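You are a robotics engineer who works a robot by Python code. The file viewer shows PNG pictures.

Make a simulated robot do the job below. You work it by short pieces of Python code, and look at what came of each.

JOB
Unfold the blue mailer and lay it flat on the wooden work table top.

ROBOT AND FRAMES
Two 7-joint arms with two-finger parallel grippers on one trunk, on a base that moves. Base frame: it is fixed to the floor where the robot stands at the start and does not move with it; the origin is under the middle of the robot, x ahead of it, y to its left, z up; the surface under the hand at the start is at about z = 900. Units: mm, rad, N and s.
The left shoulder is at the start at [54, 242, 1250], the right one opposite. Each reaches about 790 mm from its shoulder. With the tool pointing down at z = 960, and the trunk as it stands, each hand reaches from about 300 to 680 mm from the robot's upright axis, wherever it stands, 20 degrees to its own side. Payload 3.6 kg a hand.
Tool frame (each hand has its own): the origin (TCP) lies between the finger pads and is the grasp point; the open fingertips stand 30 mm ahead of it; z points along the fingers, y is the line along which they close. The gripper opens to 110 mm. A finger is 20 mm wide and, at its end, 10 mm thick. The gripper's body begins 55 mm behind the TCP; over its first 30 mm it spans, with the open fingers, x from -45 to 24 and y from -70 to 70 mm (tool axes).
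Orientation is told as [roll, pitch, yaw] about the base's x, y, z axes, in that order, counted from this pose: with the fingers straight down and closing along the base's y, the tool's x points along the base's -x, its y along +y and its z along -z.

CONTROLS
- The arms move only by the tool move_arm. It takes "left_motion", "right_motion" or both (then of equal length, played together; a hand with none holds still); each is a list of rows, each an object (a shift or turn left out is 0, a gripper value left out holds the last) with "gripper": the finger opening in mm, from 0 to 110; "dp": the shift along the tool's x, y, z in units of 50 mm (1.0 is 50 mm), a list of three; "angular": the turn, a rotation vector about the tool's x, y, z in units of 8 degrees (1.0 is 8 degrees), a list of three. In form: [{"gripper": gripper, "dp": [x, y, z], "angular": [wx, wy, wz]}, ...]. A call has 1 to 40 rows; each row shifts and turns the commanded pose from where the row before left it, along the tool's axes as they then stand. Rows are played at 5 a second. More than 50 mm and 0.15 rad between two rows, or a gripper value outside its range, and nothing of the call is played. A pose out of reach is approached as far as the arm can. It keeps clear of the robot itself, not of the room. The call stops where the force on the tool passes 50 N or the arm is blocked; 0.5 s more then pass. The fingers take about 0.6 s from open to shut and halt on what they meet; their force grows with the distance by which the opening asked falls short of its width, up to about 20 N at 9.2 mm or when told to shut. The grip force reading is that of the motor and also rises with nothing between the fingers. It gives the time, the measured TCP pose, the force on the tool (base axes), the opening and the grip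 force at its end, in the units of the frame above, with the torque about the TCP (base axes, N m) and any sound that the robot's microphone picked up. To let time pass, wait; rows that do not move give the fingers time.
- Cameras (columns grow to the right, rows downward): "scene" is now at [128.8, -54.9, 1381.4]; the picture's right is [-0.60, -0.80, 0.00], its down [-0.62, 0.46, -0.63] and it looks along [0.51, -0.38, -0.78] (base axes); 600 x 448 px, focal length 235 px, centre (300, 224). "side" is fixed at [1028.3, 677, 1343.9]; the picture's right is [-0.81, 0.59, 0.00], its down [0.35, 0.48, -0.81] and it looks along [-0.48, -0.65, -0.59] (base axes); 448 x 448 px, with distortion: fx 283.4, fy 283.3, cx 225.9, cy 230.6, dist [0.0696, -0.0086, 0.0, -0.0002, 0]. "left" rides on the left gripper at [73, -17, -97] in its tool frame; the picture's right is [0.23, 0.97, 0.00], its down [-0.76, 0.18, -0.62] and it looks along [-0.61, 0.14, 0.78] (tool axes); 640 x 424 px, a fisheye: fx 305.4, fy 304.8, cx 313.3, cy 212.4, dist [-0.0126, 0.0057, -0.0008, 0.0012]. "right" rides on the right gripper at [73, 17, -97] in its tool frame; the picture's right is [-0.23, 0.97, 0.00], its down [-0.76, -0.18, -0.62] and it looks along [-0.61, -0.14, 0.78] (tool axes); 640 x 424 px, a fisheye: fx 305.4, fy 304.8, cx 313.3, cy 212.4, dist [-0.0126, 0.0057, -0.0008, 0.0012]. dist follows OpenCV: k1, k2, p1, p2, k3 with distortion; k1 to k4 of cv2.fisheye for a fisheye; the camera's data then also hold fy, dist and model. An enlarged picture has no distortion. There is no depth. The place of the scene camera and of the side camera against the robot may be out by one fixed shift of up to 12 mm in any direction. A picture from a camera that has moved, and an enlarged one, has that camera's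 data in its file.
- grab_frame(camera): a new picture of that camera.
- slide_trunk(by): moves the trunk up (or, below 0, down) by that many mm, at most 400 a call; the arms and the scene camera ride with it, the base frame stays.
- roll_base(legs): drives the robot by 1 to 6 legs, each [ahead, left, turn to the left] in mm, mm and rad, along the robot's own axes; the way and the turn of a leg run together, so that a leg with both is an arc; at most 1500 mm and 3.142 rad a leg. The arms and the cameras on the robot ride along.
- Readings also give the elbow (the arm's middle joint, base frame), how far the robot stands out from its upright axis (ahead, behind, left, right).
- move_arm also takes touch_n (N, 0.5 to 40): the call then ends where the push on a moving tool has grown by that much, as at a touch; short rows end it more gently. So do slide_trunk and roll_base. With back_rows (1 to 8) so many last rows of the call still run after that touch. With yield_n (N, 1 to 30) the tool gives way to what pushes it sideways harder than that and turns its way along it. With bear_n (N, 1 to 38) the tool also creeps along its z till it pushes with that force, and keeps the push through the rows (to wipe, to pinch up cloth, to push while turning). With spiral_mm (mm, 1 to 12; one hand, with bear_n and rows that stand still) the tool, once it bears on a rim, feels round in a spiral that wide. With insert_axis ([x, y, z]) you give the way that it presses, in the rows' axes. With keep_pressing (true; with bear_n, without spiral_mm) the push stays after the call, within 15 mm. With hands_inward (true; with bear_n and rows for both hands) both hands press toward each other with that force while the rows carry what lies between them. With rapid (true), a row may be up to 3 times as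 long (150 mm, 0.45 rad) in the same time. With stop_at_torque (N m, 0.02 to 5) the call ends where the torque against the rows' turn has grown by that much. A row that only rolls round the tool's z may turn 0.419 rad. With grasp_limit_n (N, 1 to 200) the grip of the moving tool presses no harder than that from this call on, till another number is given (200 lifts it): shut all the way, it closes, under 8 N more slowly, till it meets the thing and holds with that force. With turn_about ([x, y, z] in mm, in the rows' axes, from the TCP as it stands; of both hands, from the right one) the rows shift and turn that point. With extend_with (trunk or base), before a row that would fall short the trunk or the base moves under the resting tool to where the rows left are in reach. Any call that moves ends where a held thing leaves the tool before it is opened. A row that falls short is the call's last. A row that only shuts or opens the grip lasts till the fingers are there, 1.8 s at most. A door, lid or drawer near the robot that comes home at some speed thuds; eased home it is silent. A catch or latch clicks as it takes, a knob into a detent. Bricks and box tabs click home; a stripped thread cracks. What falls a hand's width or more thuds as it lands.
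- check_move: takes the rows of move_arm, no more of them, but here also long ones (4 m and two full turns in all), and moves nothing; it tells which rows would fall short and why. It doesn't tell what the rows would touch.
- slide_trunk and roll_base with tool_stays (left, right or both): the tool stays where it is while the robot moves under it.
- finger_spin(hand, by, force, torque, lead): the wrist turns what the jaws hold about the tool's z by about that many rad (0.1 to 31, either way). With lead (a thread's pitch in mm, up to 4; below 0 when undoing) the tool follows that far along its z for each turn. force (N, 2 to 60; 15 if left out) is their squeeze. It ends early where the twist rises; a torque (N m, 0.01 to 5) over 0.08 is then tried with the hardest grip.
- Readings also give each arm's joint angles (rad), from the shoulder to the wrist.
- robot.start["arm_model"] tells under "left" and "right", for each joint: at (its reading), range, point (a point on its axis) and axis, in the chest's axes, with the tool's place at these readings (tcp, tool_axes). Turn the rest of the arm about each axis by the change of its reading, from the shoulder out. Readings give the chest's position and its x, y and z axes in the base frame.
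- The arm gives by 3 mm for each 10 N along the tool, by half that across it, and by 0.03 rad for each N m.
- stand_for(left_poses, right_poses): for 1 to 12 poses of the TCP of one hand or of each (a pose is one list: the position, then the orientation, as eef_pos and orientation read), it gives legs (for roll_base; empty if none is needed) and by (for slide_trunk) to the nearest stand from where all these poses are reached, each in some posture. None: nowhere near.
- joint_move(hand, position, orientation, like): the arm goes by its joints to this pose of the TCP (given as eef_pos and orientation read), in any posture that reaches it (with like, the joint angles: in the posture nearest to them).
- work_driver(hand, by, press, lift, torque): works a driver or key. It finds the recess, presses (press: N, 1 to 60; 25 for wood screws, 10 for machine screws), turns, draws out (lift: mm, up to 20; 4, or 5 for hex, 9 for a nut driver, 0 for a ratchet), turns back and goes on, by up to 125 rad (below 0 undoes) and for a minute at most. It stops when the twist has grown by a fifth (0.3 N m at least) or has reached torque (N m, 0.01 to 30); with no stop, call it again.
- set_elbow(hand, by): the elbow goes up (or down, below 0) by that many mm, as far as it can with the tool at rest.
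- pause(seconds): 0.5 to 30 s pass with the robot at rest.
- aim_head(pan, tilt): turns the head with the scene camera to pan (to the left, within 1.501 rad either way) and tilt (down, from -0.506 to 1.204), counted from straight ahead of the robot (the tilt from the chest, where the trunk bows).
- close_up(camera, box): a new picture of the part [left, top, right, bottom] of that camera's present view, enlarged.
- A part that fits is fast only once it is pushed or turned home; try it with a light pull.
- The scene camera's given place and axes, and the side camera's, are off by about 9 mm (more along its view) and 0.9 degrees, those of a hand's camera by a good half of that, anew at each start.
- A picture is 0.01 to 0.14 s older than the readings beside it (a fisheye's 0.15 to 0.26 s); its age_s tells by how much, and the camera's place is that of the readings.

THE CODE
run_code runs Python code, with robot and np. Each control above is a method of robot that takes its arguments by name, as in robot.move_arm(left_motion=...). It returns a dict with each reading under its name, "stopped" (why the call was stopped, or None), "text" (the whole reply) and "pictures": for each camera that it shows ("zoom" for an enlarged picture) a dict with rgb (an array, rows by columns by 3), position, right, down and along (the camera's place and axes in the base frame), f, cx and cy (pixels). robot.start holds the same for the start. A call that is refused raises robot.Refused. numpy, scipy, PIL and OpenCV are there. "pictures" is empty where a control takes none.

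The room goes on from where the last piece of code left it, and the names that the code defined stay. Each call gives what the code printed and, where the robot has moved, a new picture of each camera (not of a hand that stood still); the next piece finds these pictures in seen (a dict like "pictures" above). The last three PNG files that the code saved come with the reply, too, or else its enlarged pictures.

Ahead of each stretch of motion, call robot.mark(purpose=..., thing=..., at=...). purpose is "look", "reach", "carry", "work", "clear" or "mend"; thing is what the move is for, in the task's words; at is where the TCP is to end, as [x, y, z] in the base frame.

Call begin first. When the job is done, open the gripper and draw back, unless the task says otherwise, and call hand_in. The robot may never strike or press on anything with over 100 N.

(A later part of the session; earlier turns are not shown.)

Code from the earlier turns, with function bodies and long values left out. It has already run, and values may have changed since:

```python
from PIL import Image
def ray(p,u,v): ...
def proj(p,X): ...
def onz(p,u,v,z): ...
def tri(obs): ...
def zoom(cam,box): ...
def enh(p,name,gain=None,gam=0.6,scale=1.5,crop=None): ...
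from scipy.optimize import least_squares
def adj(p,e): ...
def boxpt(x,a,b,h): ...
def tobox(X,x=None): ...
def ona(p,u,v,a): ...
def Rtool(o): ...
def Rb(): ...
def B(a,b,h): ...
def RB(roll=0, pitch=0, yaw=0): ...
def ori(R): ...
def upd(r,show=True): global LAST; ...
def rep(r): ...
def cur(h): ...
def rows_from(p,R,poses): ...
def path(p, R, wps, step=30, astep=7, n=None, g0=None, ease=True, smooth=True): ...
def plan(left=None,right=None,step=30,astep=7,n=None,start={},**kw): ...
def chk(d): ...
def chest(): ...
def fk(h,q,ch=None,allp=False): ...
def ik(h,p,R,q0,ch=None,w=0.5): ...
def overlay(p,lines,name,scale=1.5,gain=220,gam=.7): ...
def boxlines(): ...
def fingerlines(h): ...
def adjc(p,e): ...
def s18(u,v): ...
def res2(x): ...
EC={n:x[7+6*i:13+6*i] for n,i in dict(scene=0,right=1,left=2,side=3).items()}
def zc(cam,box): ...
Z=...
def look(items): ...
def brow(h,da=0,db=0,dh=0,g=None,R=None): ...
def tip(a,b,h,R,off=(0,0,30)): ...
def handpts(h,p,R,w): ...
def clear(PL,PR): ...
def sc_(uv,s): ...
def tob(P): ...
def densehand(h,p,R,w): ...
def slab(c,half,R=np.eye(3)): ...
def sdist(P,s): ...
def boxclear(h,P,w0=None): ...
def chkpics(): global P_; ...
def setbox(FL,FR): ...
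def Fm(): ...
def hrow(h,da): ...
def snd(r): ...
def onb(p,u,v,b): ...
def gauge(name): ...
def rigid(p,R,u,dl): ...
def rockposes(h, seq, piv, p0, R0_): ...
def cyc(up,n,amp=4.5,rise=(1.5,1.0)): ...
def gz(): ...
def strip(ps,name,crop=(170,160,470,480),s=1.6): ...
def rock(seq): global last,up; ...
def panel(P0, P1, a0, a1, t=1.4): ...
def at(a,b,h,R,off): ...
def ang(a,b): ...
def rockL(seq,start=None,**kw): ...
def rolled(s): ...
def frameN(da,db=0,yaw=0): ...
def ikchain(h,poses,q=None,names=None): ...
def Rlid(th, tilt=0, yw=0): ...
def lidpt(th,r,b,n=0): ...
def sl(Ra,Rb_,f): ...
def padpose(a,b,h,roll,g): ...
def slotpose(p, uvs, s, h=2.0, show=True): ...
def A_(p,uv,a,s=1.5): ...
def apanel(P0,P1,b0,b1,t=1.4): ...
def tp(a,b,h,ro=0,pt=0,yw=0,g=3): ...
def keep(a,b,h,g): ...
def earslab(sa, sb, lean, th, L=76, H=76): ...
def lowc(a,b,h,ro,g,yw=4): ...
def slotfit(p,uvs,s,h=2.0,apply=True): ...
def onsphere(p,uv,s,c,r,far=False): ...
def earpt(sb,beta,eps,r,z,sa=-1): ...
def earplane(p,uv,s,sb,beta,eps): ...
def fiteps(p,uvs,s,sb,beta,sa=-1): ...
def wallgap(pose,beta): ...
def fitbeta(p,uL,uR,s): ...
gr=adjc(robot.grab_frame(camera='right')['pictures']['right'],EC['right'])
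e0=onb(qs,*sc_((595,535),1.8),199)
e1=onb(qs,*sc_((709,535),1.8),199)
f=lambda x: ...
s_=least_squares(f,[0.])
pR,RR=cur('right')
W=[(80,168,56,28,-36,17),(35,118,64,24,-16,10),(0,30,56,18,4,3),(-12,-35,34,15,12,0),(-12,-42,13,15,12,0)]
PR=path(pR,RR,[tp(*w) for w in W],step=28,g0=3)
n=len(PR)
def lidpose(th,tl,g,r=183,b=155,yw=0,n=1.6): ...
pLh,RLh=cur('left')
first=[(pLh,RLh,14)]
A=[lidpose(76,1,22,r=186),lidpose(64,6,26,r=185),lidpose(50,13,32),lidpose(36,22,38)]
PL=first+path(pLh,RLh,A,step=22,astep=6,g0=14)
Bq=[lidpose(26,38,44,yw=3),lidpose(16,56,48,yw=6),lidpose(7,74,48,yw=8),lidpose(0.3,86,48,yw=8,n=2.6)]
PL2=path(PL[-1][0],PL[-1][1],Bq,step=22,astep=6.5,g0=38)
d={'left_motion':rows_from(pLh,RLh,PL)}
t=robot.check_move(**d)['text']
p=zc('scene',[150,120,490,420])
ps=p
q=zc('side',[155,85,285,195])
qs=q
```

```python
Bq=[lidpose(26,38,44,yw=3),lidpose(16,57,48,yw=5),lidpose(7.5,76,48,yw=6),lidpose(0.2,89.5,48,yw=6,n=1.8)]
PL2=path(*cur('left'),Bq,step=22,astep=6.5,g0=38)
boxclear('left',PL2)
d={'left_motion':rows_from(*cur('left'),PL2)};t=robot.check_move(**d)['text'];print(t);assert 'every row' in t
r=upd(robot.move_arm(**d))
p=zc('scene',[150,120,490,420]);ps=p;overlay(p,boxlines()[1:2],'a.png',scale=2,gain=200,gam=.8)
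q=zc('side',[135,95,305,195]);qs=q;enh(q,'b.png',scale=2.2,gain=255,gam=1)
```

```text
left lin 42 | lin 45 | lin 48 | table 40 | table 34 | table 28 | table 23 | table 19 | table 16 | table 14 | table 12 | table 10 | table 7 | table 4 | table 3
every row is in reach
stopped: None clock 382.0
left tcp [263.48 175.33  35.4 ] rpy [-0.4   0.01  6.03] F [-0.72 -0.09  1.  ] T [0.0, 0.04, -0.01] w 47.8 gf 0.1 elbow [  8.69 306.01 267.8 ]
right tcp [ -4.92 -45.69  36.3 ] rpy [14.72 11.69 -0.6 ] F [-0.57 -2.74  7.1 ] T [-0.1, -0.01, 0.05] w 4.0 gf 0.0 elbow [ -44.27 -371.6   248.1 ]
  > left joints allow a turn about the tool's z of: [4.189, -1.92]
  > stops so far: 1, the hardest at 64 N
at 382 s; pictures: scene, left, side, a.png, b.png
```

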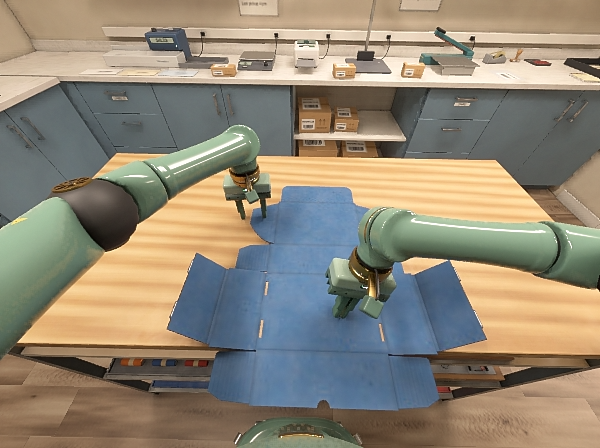

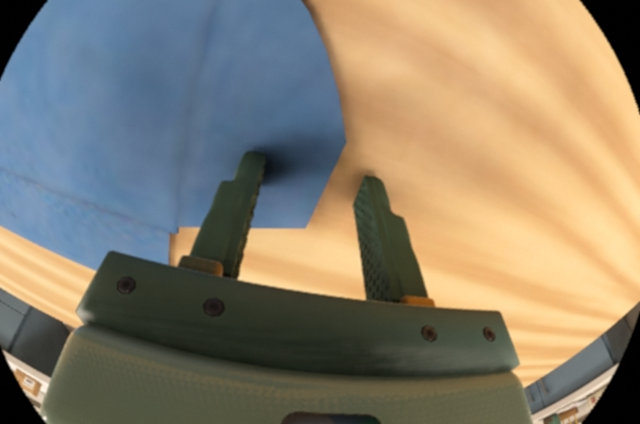

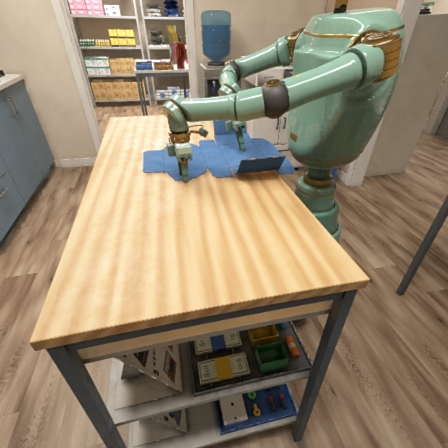

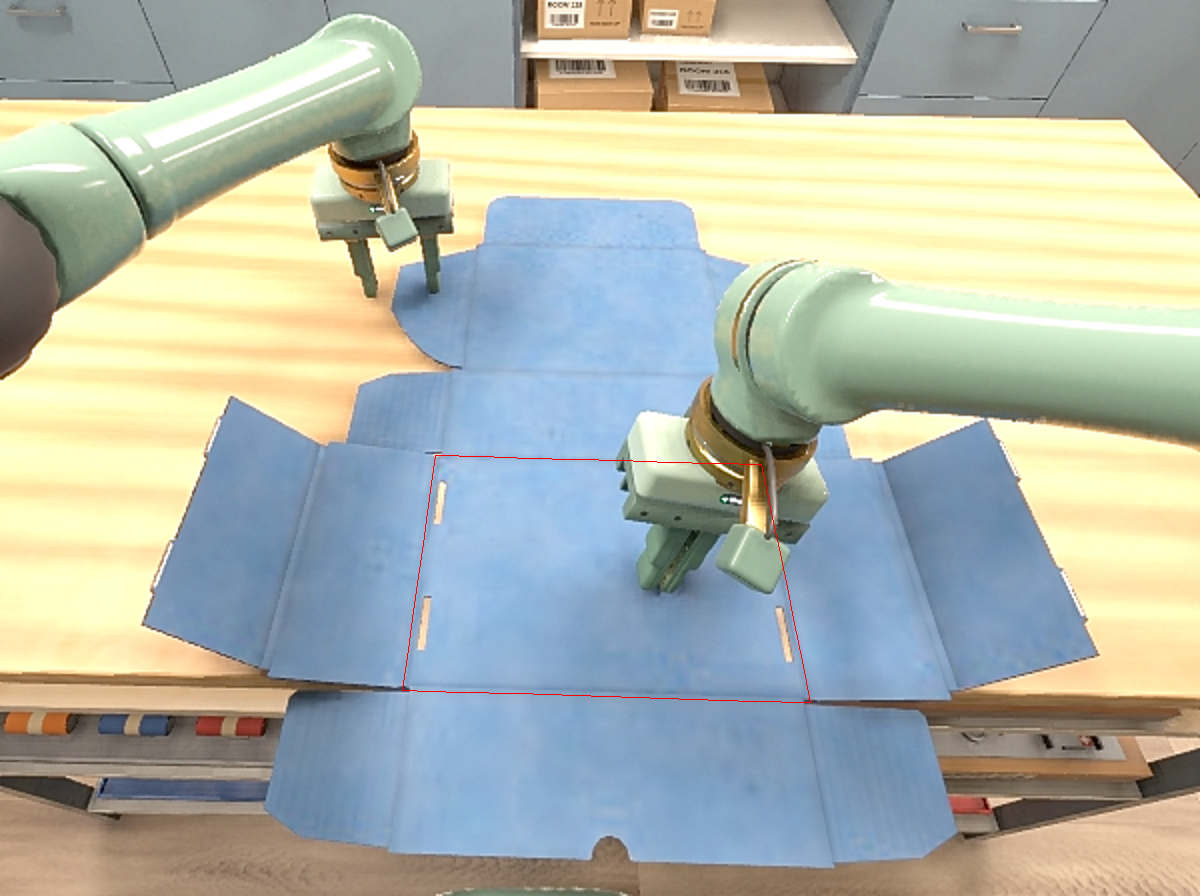

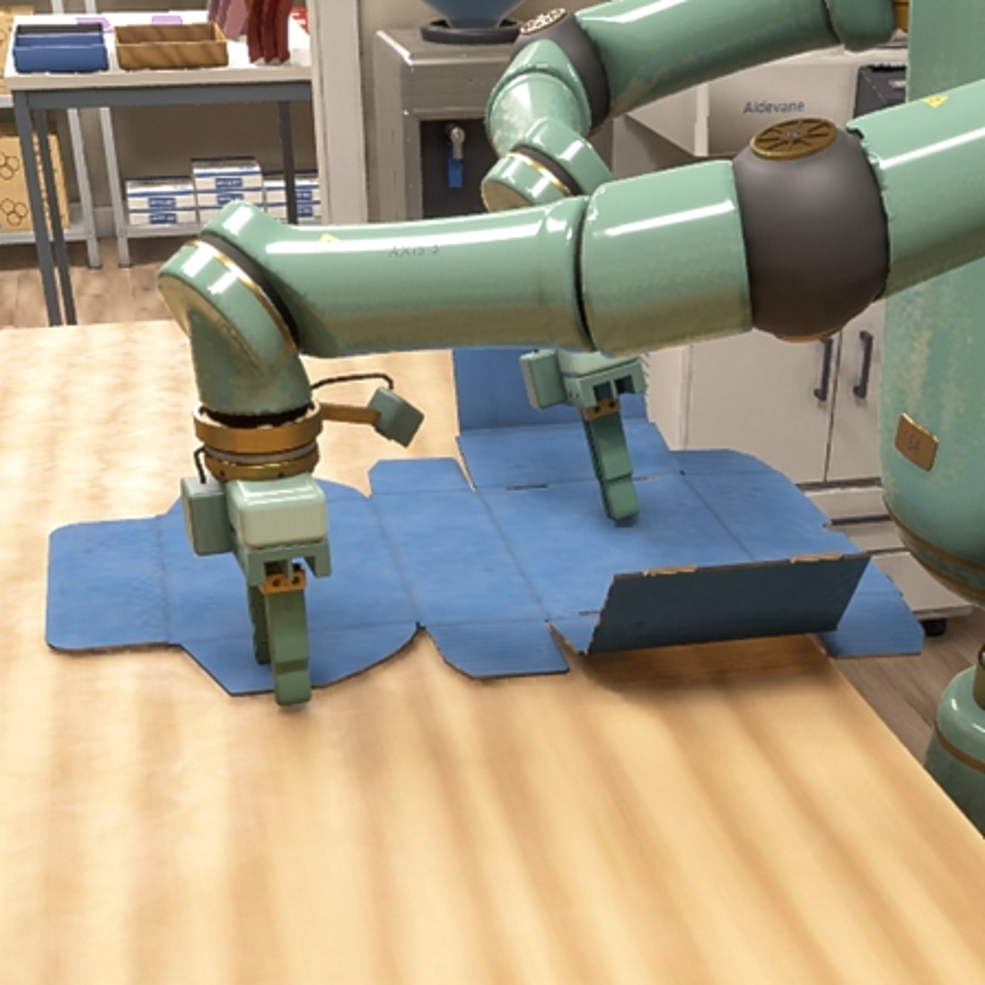

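```python
p=zc('scene',[160,245,280,360]);pL_=p;enh(p,'a.png',scale=2,gain=200,gam=.8)
p=zc('scene',[380,250,500,365]);pR_=p;enh(p,'b.png',scale=2,gain=200,gam=.8)
for nm,u1,u2 in[('L back',(231,397),(614,576)),('L front',(143,623),(868,556)),('L S2 back',(320,446),(587,652)),('L S front',(266,668),(838,628))]:
    X,e=tri([(ps,*sc_(u1,2)),(qs,*sc_(u2,2.2))]);print(nm,tobox(X),e)
print('R back',A_(ps,(987,421),78,2),'R front',A_(ps,(1098,654),-78,2),'L back',A_(ps,(231,397),78,2),'L front',A_(ps,(143,623),-78,2))
print('R S2',A_(ps,(884,463),78,2),A_(ps,(950,691),-78,2),'L S2',A_(ps,(320,446),78,2),A_(ps,(266,668),-78,2))
```

```text
L back [ 79.16 259.61  82.56] [1.9 1.9]
L front [-71.68 259.68  82.37] [1.52 1.52]
L S2 back [ 81.17 213.36  16.24] [1.67 1.67]
L S front [-78.02 210.47  16.54] [1.08 1.08]
R back [  78.   -263.07   76.32] R front [ -78.   -250.45   94.76] L back [ 78.   260.72  81.22] L front [-78.   251.58  98.49]
R S2 [  78.   -214.54   16.2 ] [ -78.   -208.1    15.95] L S2 [ 78.   212.93  18.65] [-78.   208.68  20.31]
at 382 s; pictures: a.png, b.png
```

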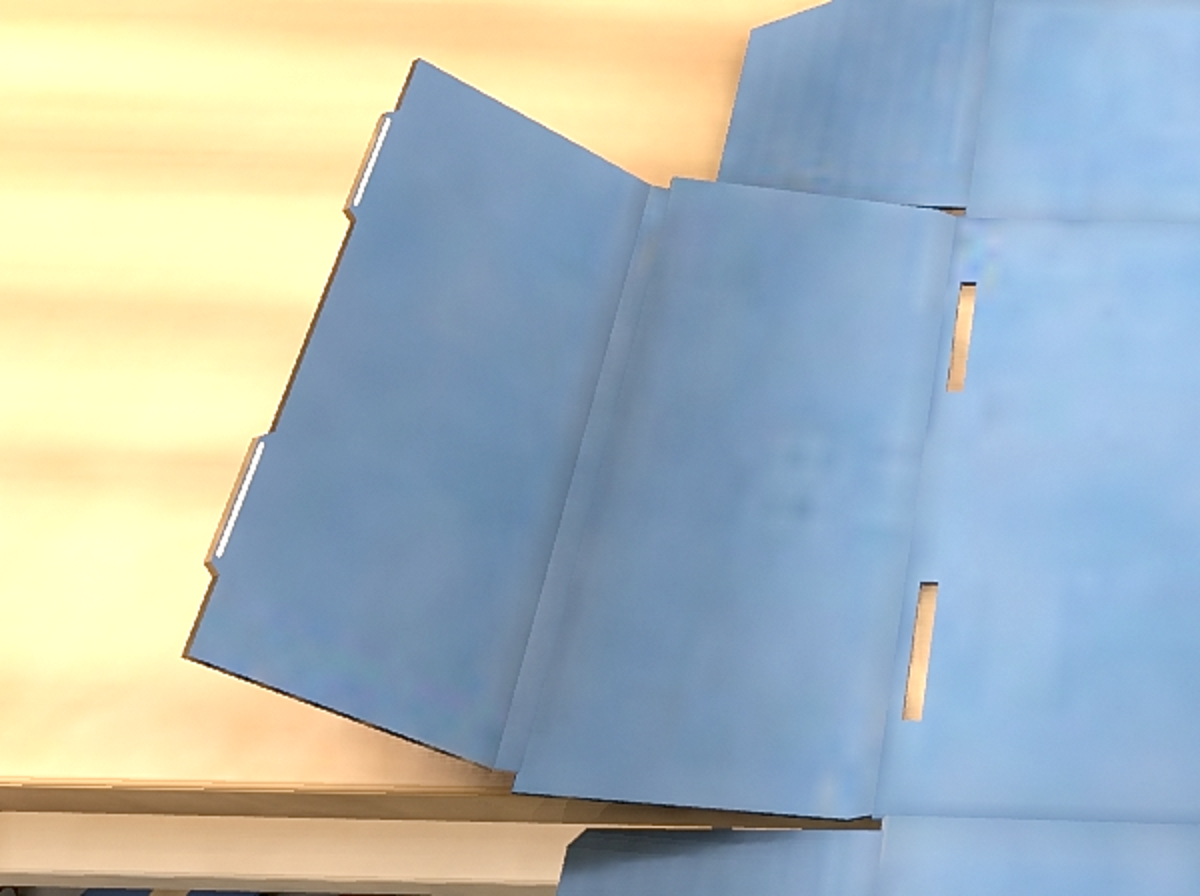

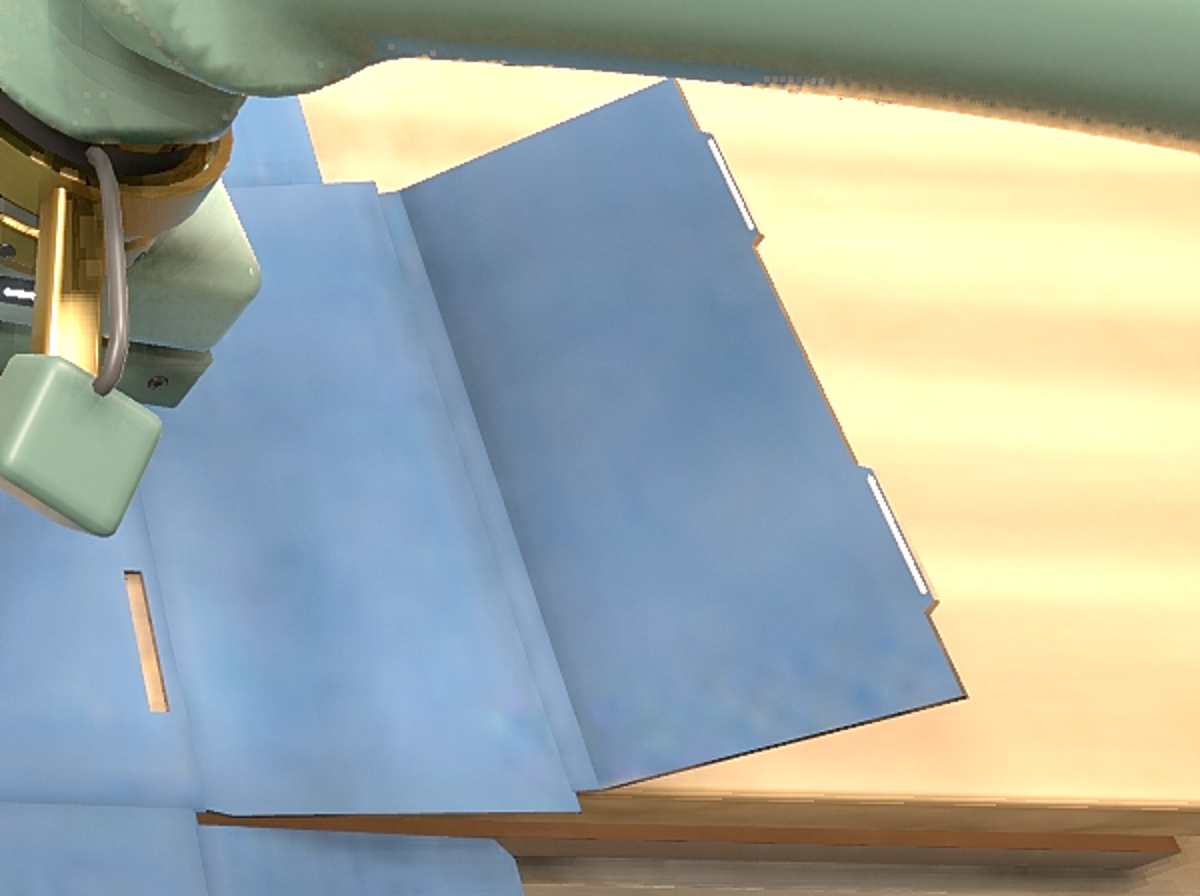

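```python
GE={'left':(1,260.3,81.5,54.),'right':(-1,262.5,77.,51.)}   # side, edge |b|, edge h, slope
def wing(h,back,g,a=0,nrm=0):
    s,eb,eh,ga=GE[h];c,sn=np.cos(np.radians(ga)),np.sin(np.radians(ga))
    return (B(a,s*(eb+back*c-nrm*sn),eh+back*sn+nrm*c),RB(roll=-s*(90-ga)),g)
SL={'table':slab((200,0,-25),(277,700,25)),'lout':panel((126,2),(208,15),-83,83),'lin':panel((212,16),(262,84),-79,79),'rout':panel((-126,2),(-208,14),-83,83),'rin':panel((-212,15),(-264,79),-79,79)}
robot.mark(purpose='reach',thing="blue mailer: the edges of both inner side walls, to bend their creases flat",at=[float(v) for v in wing('left',-8,30)[0]])
r=upd(robot.move_arm(left_motion=[brow('left',dh=4),brow('left',dh=10)],right_motion=[brow('right',dh=5),brow('right',dh=8)]),show=False)
wl=[(B(235,200,90),RB(roll=-5,yaw=4),44),(B(120,275,135),RB(roll=-22),38),wing('left',62,34,a=14),wing('left',24,32)]
wr=[(B(-4,-75,100),RB(roll=18,pitch=9),12),(B(-2,-185,150),RB(roll=28,pitch=4),26),wing('right',66,32,nrm=10),wing('right',24,32)]
n=16
PL=path(*cur('left'),wl,n=n,g0=48);PR=path(*cur('right'),wr,n=n,g0=4)
boxclear('left',PL);boxclear('right',PR)
d={'left_motion':rows_from(*cur('left'),PL),'right_motion':rows_from(*cur('right'),PR)};t=robot.check_move(**d)['text'];print(t)
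ok='every row' in t and all(min(sdist(tob(densehand(h,*x)),s).min() for s in SL.values())>7 for h,P in(('left',PL),('right',PR)) for x in P)
print(ok)
if ok:
    r=upd(robot.move_arm(**d))
    p=zc('scene',[130,150,520,420]);ps=p;overlay(p,boxlines()[1:2],'a.png',scale=2,gain=200,gam=.8)
    q=zc('side',[135,95,305,195]);qs=q;enh(q,'b.png',scale=2.2,gain=255,gam=1)
```

```text
left table 25 | table 41 | table 56 | table 66 | table 76 | table 84 | lin 74 | lin 56 | lin 41 | lin 31 | lin 32 | lin 33 | lin 33 | lin 27 | lin 15 | lin 14
right table 20 | table 39 | table 58 | table 72 | rout 84 | rout 92 | rin 92 | rin 86 | rin 69 | rin 46 | rin 28 | rin 31 | rin 35 | rin 26 | rin 14 | rin 14
every row is in reach
True
stopped: None clock 386.7
left tcp [ -2.   272.88 101.2 ] rpy [-35.98   0.14  -0.09] F [-0.08  0.95 -0.4 ] T [-0.05, 0.03, 0.02] w 32.0 gf 0.1 elbow [-210.    575.83  296.6 ]
right tcp [  -1.53 -277.68   93.6 ] rpy [38.96  0.06 -0.11] F [-0.42 -0.29 -0.3 ] T [-0.0, 0.01, 0.01] w 31.5 gf 0.0 elbow [-251.21 -515.61  330.7 ]
  > left joints allow a turn about the tool's z of: [4.014, -2.094]
  > right joints allow a turn about the tool's z of: [2.443, -3.491]
  > stops so far: 1, the hardest at 64 N
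at 387 s; pictures: scene, right, left, side, a.png, b.png
```

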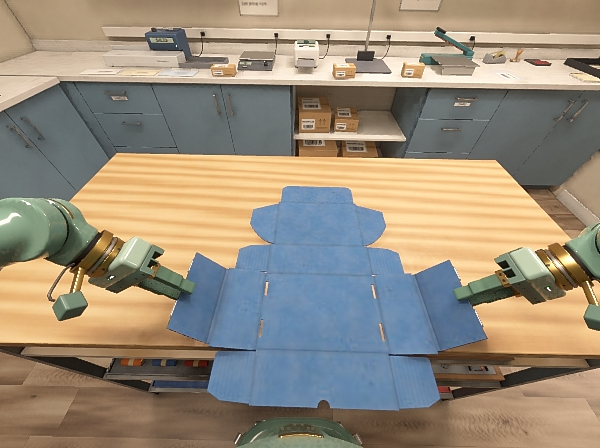

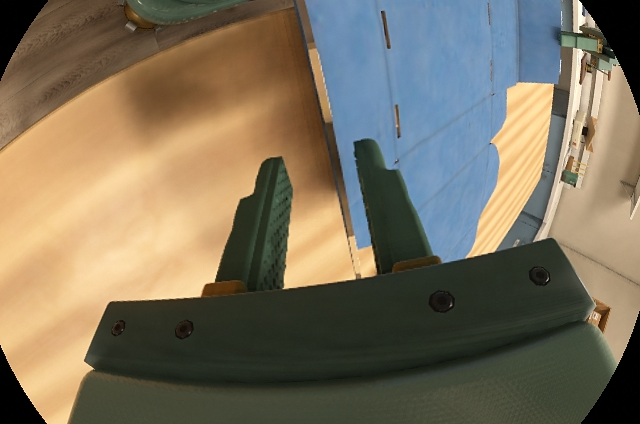

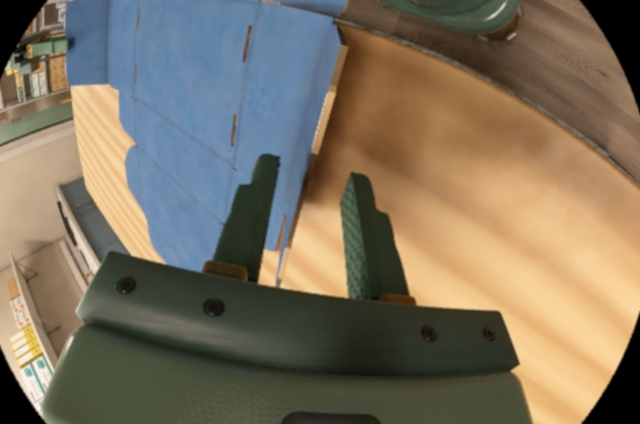

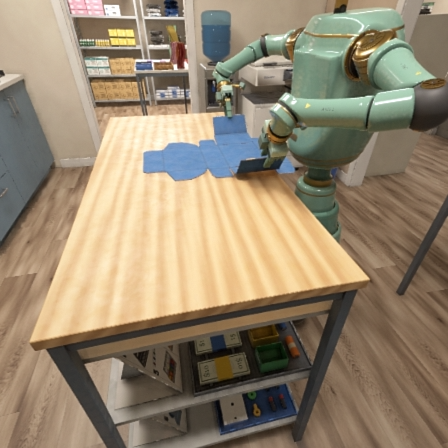

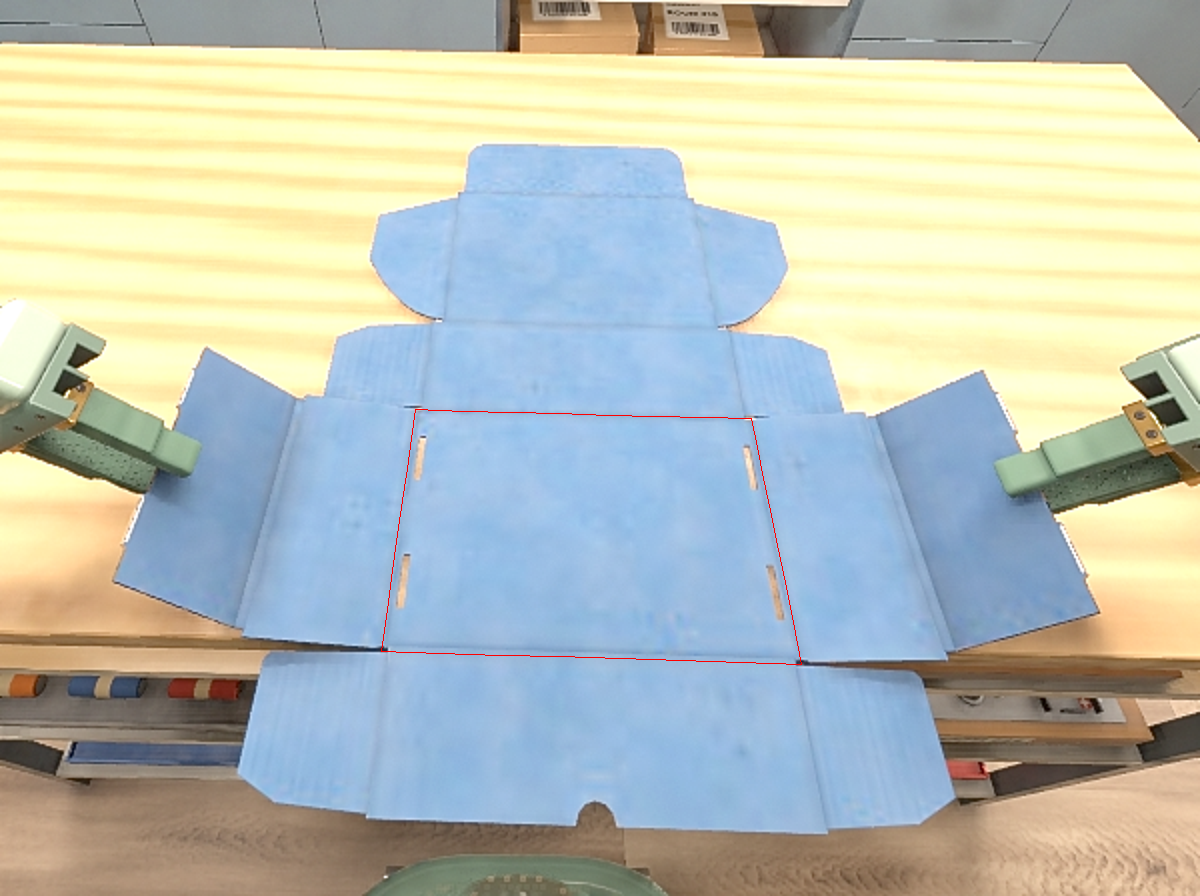

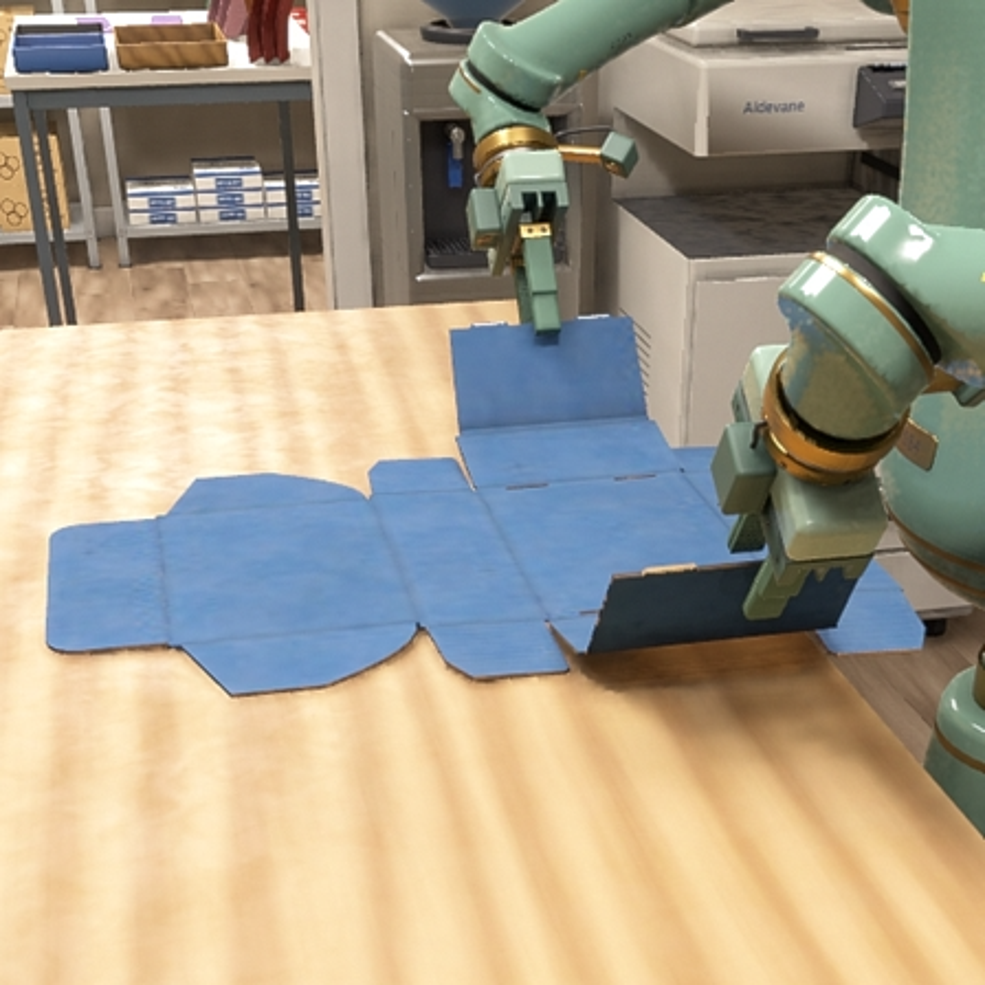

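```python
for nm,u1,u2 in[('R back',(983,371),(450,330)),('R front',(1099,611),(631,317)),('R S2 back',(877,417),(459,430)),('R S2 front',(951,650),(648,415)),('L back',(206,348),(611,575))]:
    X,e=tri([(ps,*sc_(u1,2)),(qs,*sc_(u2,2.2))]);print(nm,tobox(X),e)
def chainlines(s,al,ph,ga,h0=1.3,fo=126.):
    FO=np.array([fo,h0]);S1=FO+81.5*np.array([np.cos(np.radians(al)),np.sin(np.radians(al))]);S2=S1+7.7*np.array([np.cos(np.radians(ph)),np.sin(np.radians(ph))]);E=S2+78.5*np.array([np.cos(np.radians(ga)),np.sin(np.radians(ga))])
    return FO,S1,S2,E
def wlines(s,al,ph,ga,**k):
    FO,S1,S2,E=chainlines(s,al,ph,ga,**k);P=lambda a,x:B(a,s*x[0],x[1])
    return [[P(-83,S1),P(83,S1)],[P(-78,S2),P(78,S2),P(75,E),P(-75,E),P(-78,S2)],[P(-83,FO),P(-83,S1)],[P(83,FO),P(83,S1)]]
print(chainlines(1,9.5,31,54),chainlines(-1,8.5,30,51))
for h,s,ang_ in(('left',1,(9.5,31,54)),('right',-1,(8.5,30,51))):
    p=zc(h,[230,0,410,290]);overlay(p,wlines(s,*ang_),h+'.png',scale=1.5,gain=220,gam=.8)
```

```text
R back [  76.37 -259.15   82.66] [0.16 0.16]
R front [ -73.94 -258.5    85.49] [0.35 0.35]
R S2 back [  78.62 -214.54   16.51] [0.47 0.47]
R S2 front [ -77.81 -209.51   20.41] [0.01 0.01]
L back [ 80.41 258.8   82.8 ] [2.19 2.19]
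(array([126. ,   1.3]), array([206.38,  14.75]), array([212.98,  18.72]), array([259.12,  82.23])) (array([126. ,   1.3]), array([206.6 ,  13.35]), array([213.27,  17.2 ]), array([262.67,  78.2 ]))
at 387 s; pictures: left.png, right.png
```

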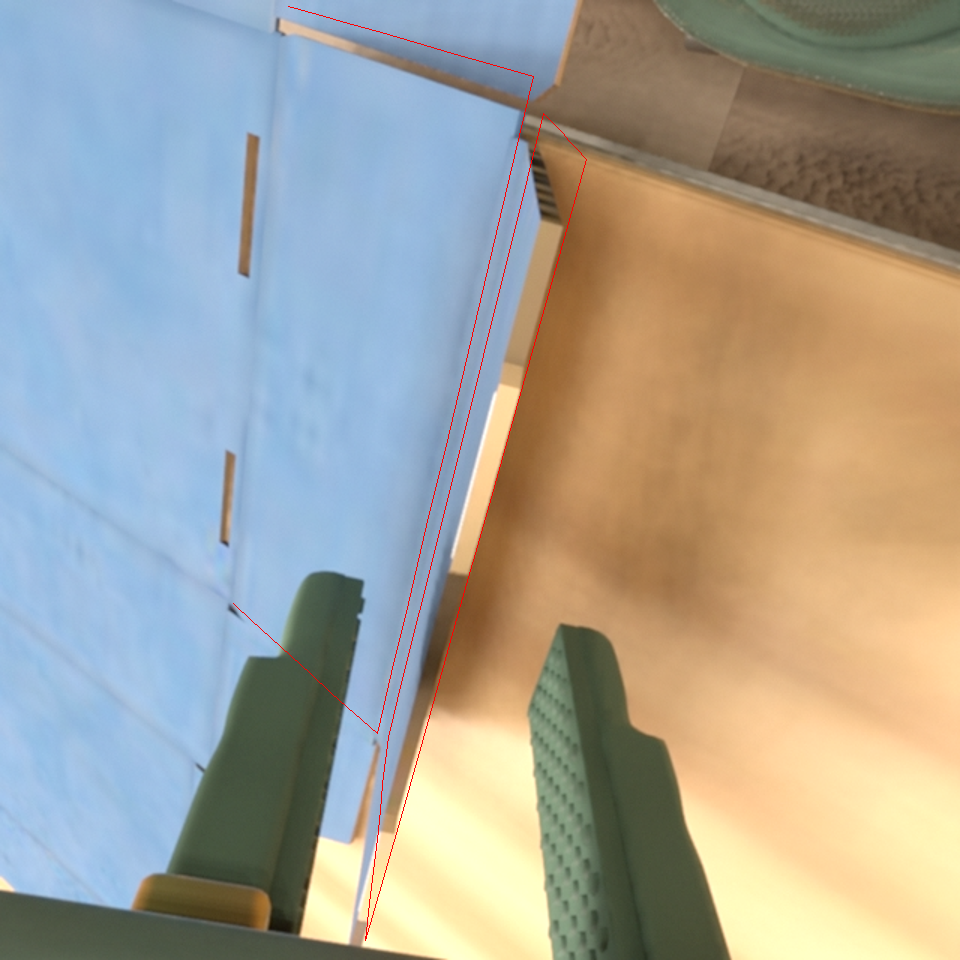

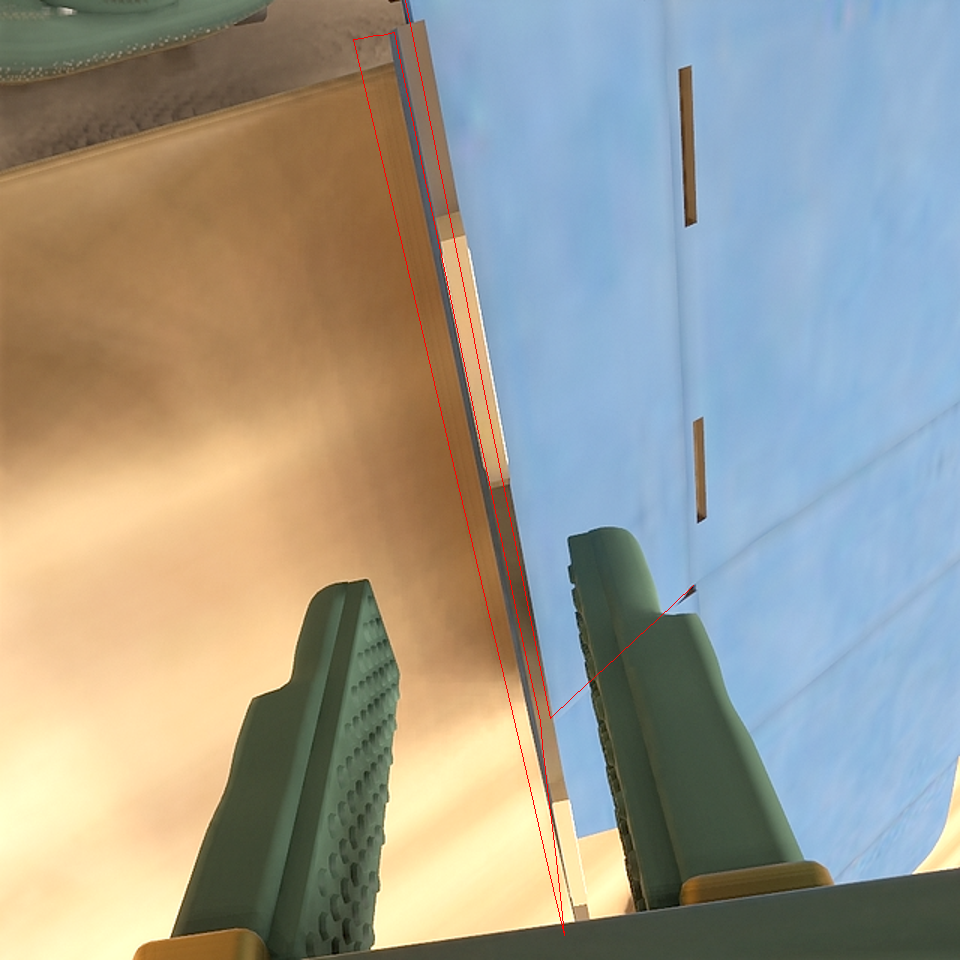

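```python
SG={'left':1,'right':-1}
def wpose(h,al,ph,ga,dist,g,lift=0,a=0,nrm=0):
    # dist: TCP distance from the second top crease, along the inner wall
    s=SG[h];FO,S1,S2,E=chainlines(s,al,ph,ga);u=np.array([np.cos(np.radians(ga)),np.sin(np.radians(ga))]);x=S2+dist*u+nrm*np.array([-u[1],u[0]])
    return (B(a,s*x[0],x[1]+lift),RB(roll=-s*(90-ga)),g)
CMD={}
def both(P,start=None,run=True,**kw):
    st=start or {h:cur(h) for h in SG}
    d={h+'_motion':rows_from(*st[h],P[h]) for h in SG};t=robot.check_move(**d)['text'];print(len(P['left']),t)
    if run:
        assert 'every row' in t
        r=upd(robot.move_arm(**d,**kw));print(snd(r))
        for h in SG: CMD[h]=P[h][-1][:2]
P={h:path(*cur(h),[wpose(h,9.5,31,55,68.5,14)],n=4,g0=32)+[wpose(h,9.5,31,55,68.5,0)] for h in SG}
G={h:[wpose(h,9.5+42.5*f,9.5+42.5*f+21.5-15.5*min(1,f*1.5),55-22*f,68.5,0,lift=5*min(1,f*4)) for f in(.06,.17,.31,.46,.61,.76,.9,1)] for h in SG}
both({h:P[h]+G[h] for h in SG},run=False)
both(P,grasp_limit_n=200)
```

```text
13 every row is in reach
5 every row is in reach
stopped: None clock 388.6
left tcp [  1.98 251.53  76.5 ] rpy [-35.07  -0.01   0.22] F [-0.67  0.8   0.2 ] T [-0.03, -0.06, -0.04] w 2.5 gf 19.7 elbow [-195.07  568.06  278.  ]
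right tcp [   0.54 -254.19   76.1 ] rpy [35.24 -0.16 -0.22] F [ 0.68 -0.58  0.4 ] T [-0.02, 0.06, -0.18] w 2.4 gf 19.9 elbow [-232.94 -510.01  320.7 ]
  > left joints allow a turn about the tool's z of: [4.189, -1.92]
  > right joints allow a turn about the tool's z of: [2.269, -3.665]
  > stops so far: 1, the hardest at 64 N
[]
at 389 s; pictures: scene, right, left, side
```

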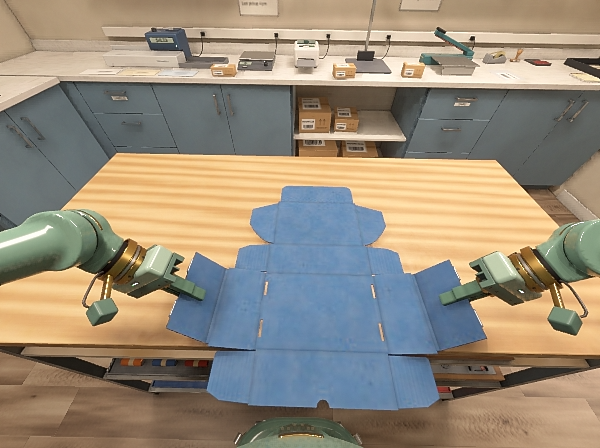

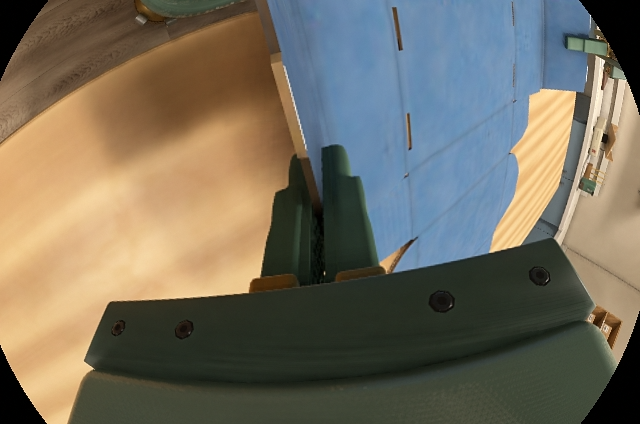

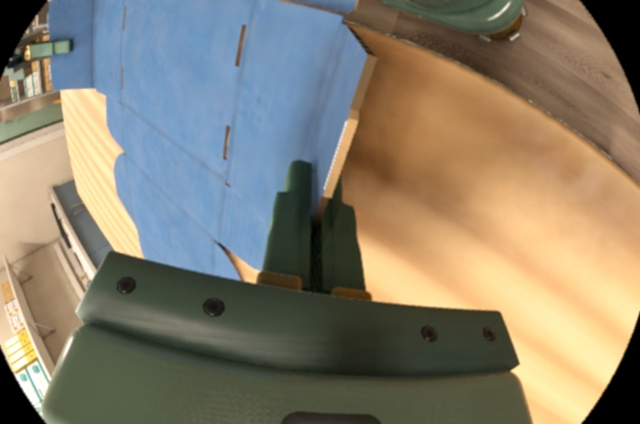

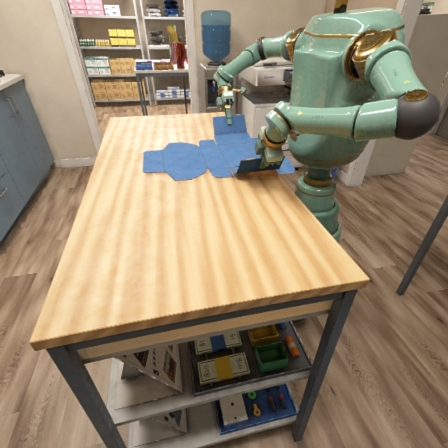

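```python
robot.mark(purpose='work',thing='blue mailer: bend the top creases of both side walls past flat',at=[float(v) for v in G['left'][-1][0]])
both(G,start=dict(CMD))
p=zc('scene',[130,150,520,420]);ps=p;overlay(p,boxlines()[1:2],'a.png',scale=2,gain=200,gam=.8)
p=zc('scene',[170,290,270,365]);pL_=p;overlay(p,wlines(1,52,58,33,h0=6.3),'b.png',scale=1.8,gain=200,gam=.8)
p=zc('scene',[375,290,480,370]);pR_=p;overlay(p,wlines(-1,52,58,33,h0=6.3),'c.png',scale=1.8,gain=200,gam=.8)
```

```text
8 every row is in reach
stopped: None clock 390.9
left tcp [  0.94 237.62 115.9 ] rpy [-56.89   0.16   0.17] F [-0.46  0.57 -0.5 ] T [0.08, 0.02, -0.06] w 2.5 gf 20.4 elbow [-219.37  577.93  280.2 ]
right tcp [   0.54 -236.8   114.  ] rpy [56.95 -0.39 -0.32] F [ 0.31 -1.5  -0.9 ] T [-0.1, 0.09, -0.3] w 2.4 gf 20.1 elbow [-244.74 -513.19  324.5 ]
  > left joints allow a turn about the tool's z of: [4.887, -2.618]
  > right joints allow a turn about the tool's z of: [2.793, -3.316]
  > stops so far: 1, the hardest at 64 N
[]
at 391 s; pictures: scene, right, left, side, a.png, b.png, c.png
```

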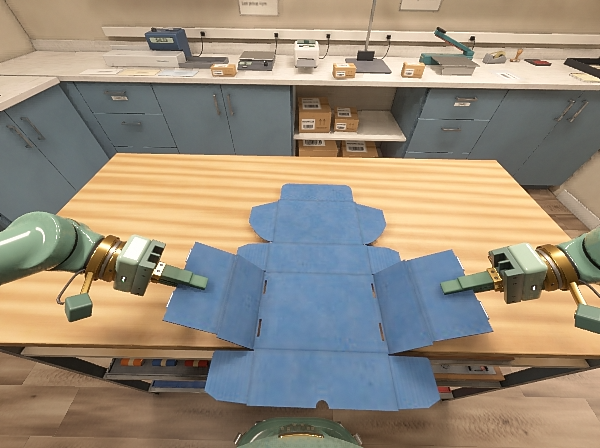

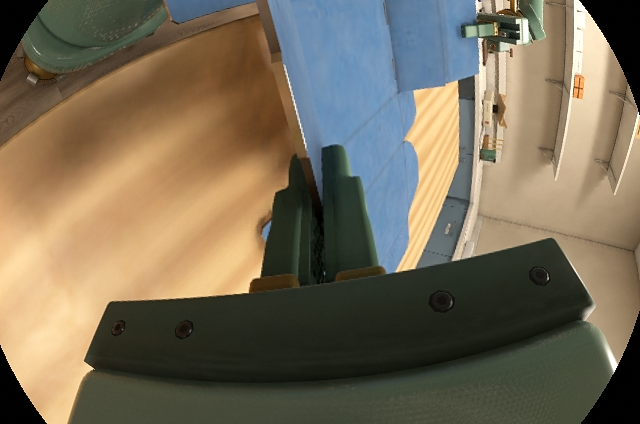

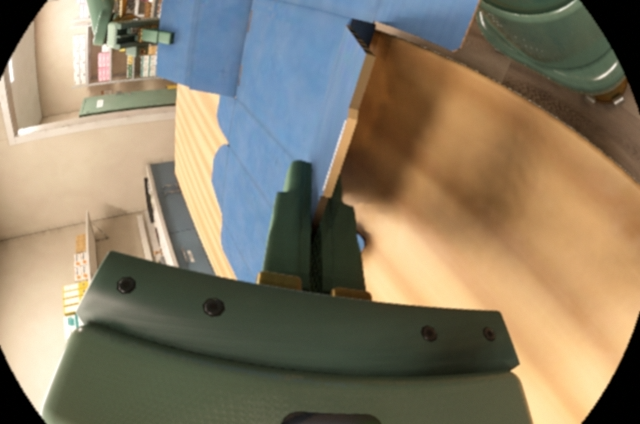

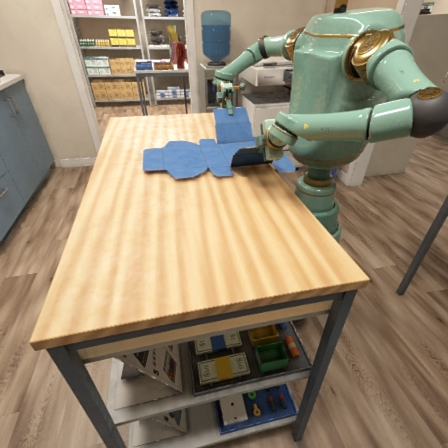

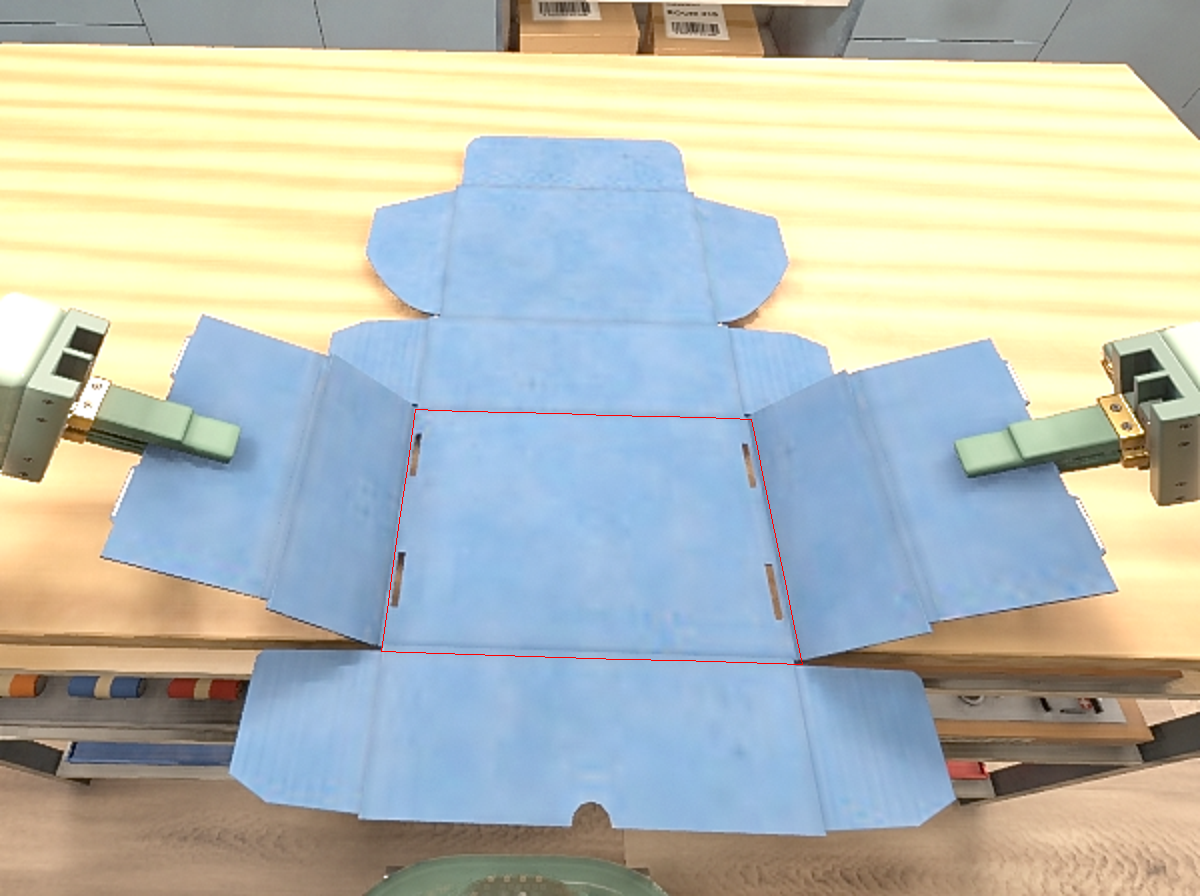

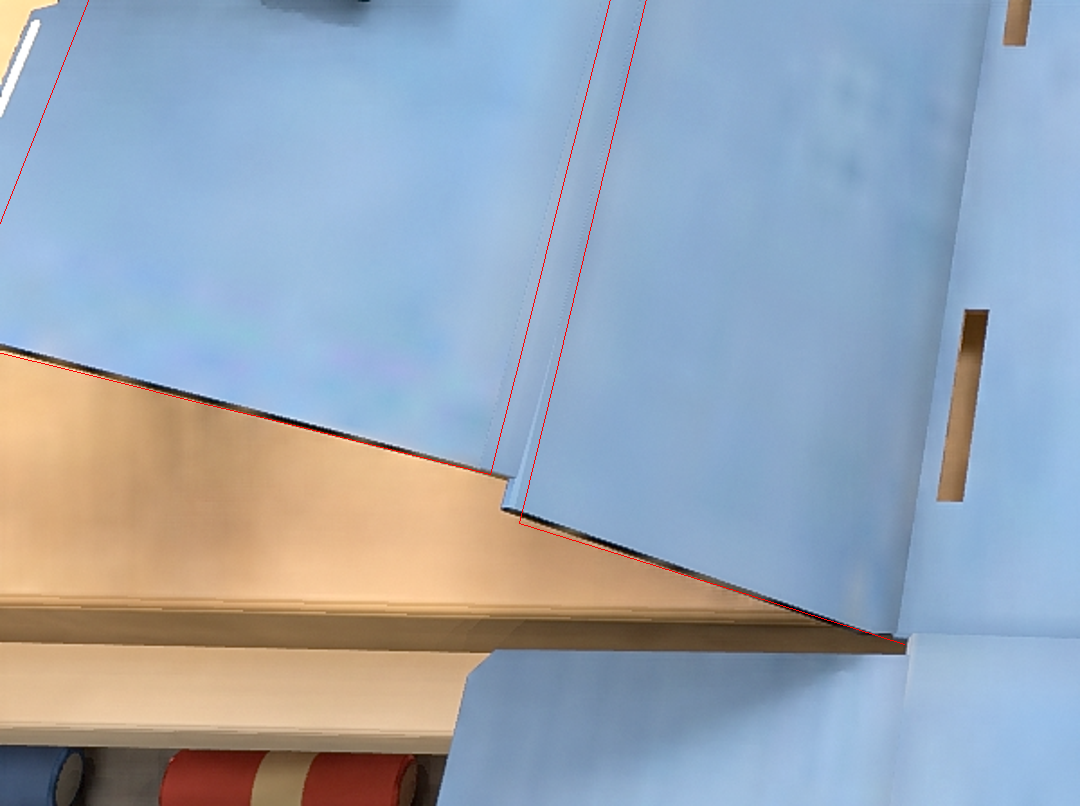

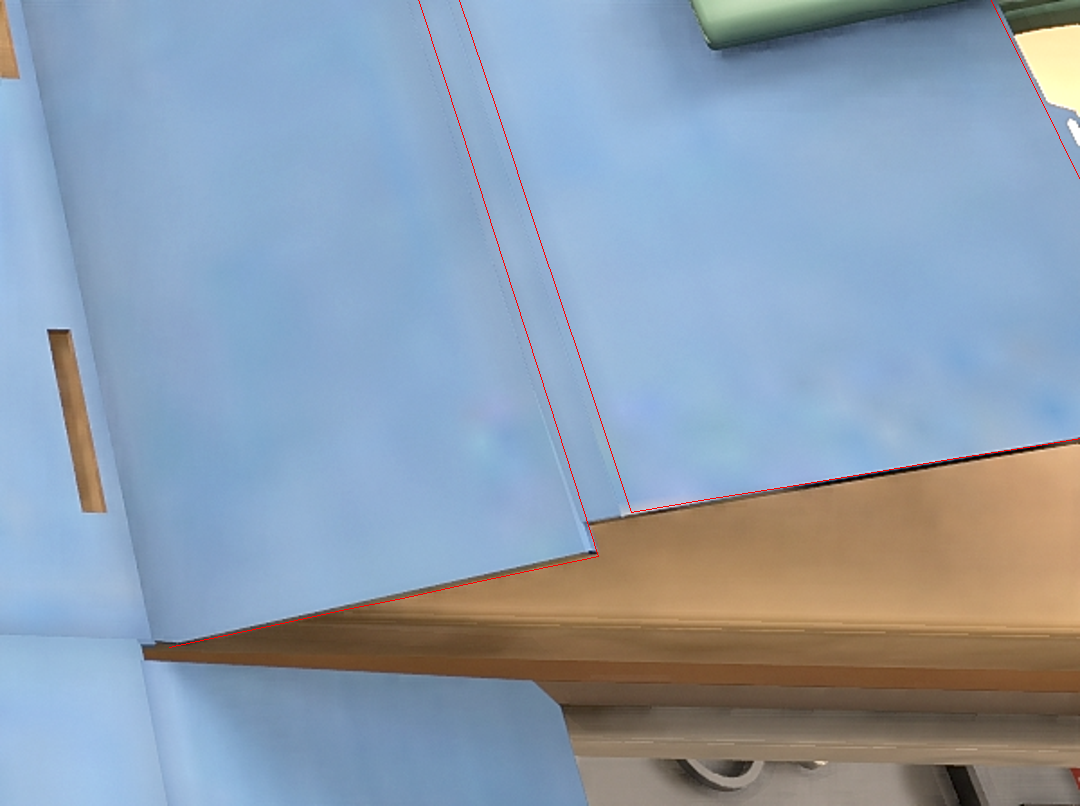

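```python
def crop_at(cam,X,half):
    g=adjc(robot.grab_frame(camera=cam)['pictures'][cam],EC[cam]);u,v=proj(g,np.array([X]))[0]
    return zc(cam,[int(u-half),int(v-half*.75),int(u+half),int(v+half*.75)])
def stripviews(al,ph,ga,h0,name,cam='scene',half=14):
    ims=[];ps_=[]
    for s in(1,-1):
        for a in(79,-79):
            FO,S1,S2,E=chainlines(s,al,ph,ga,h0=h0);m=(S1+S2)/2;p=crop_at(cam,B(a,s*m[0],m[1]),half);ps_.append(p)
            x=p['rgb'].astype(float);ims.append(np.clip((x-40)/150,0,1)**.9*255)
    im=np.vstack([np.hstack([ims[0],ims[2]]),np.hstack([ims[1],ims[3]])]).astype(np.uint8);Image.fromarray(im).save(name);print([p['f'] for p in ps_],ims[0].shape)
    return ps_
SV=stripviews(52,58,33,6.3,'a.png')
```

```text
[3758.9, 3758.9, 3758.9, 3758.9] (448, 600, 3)
at 391 s; pictures: a.png
```

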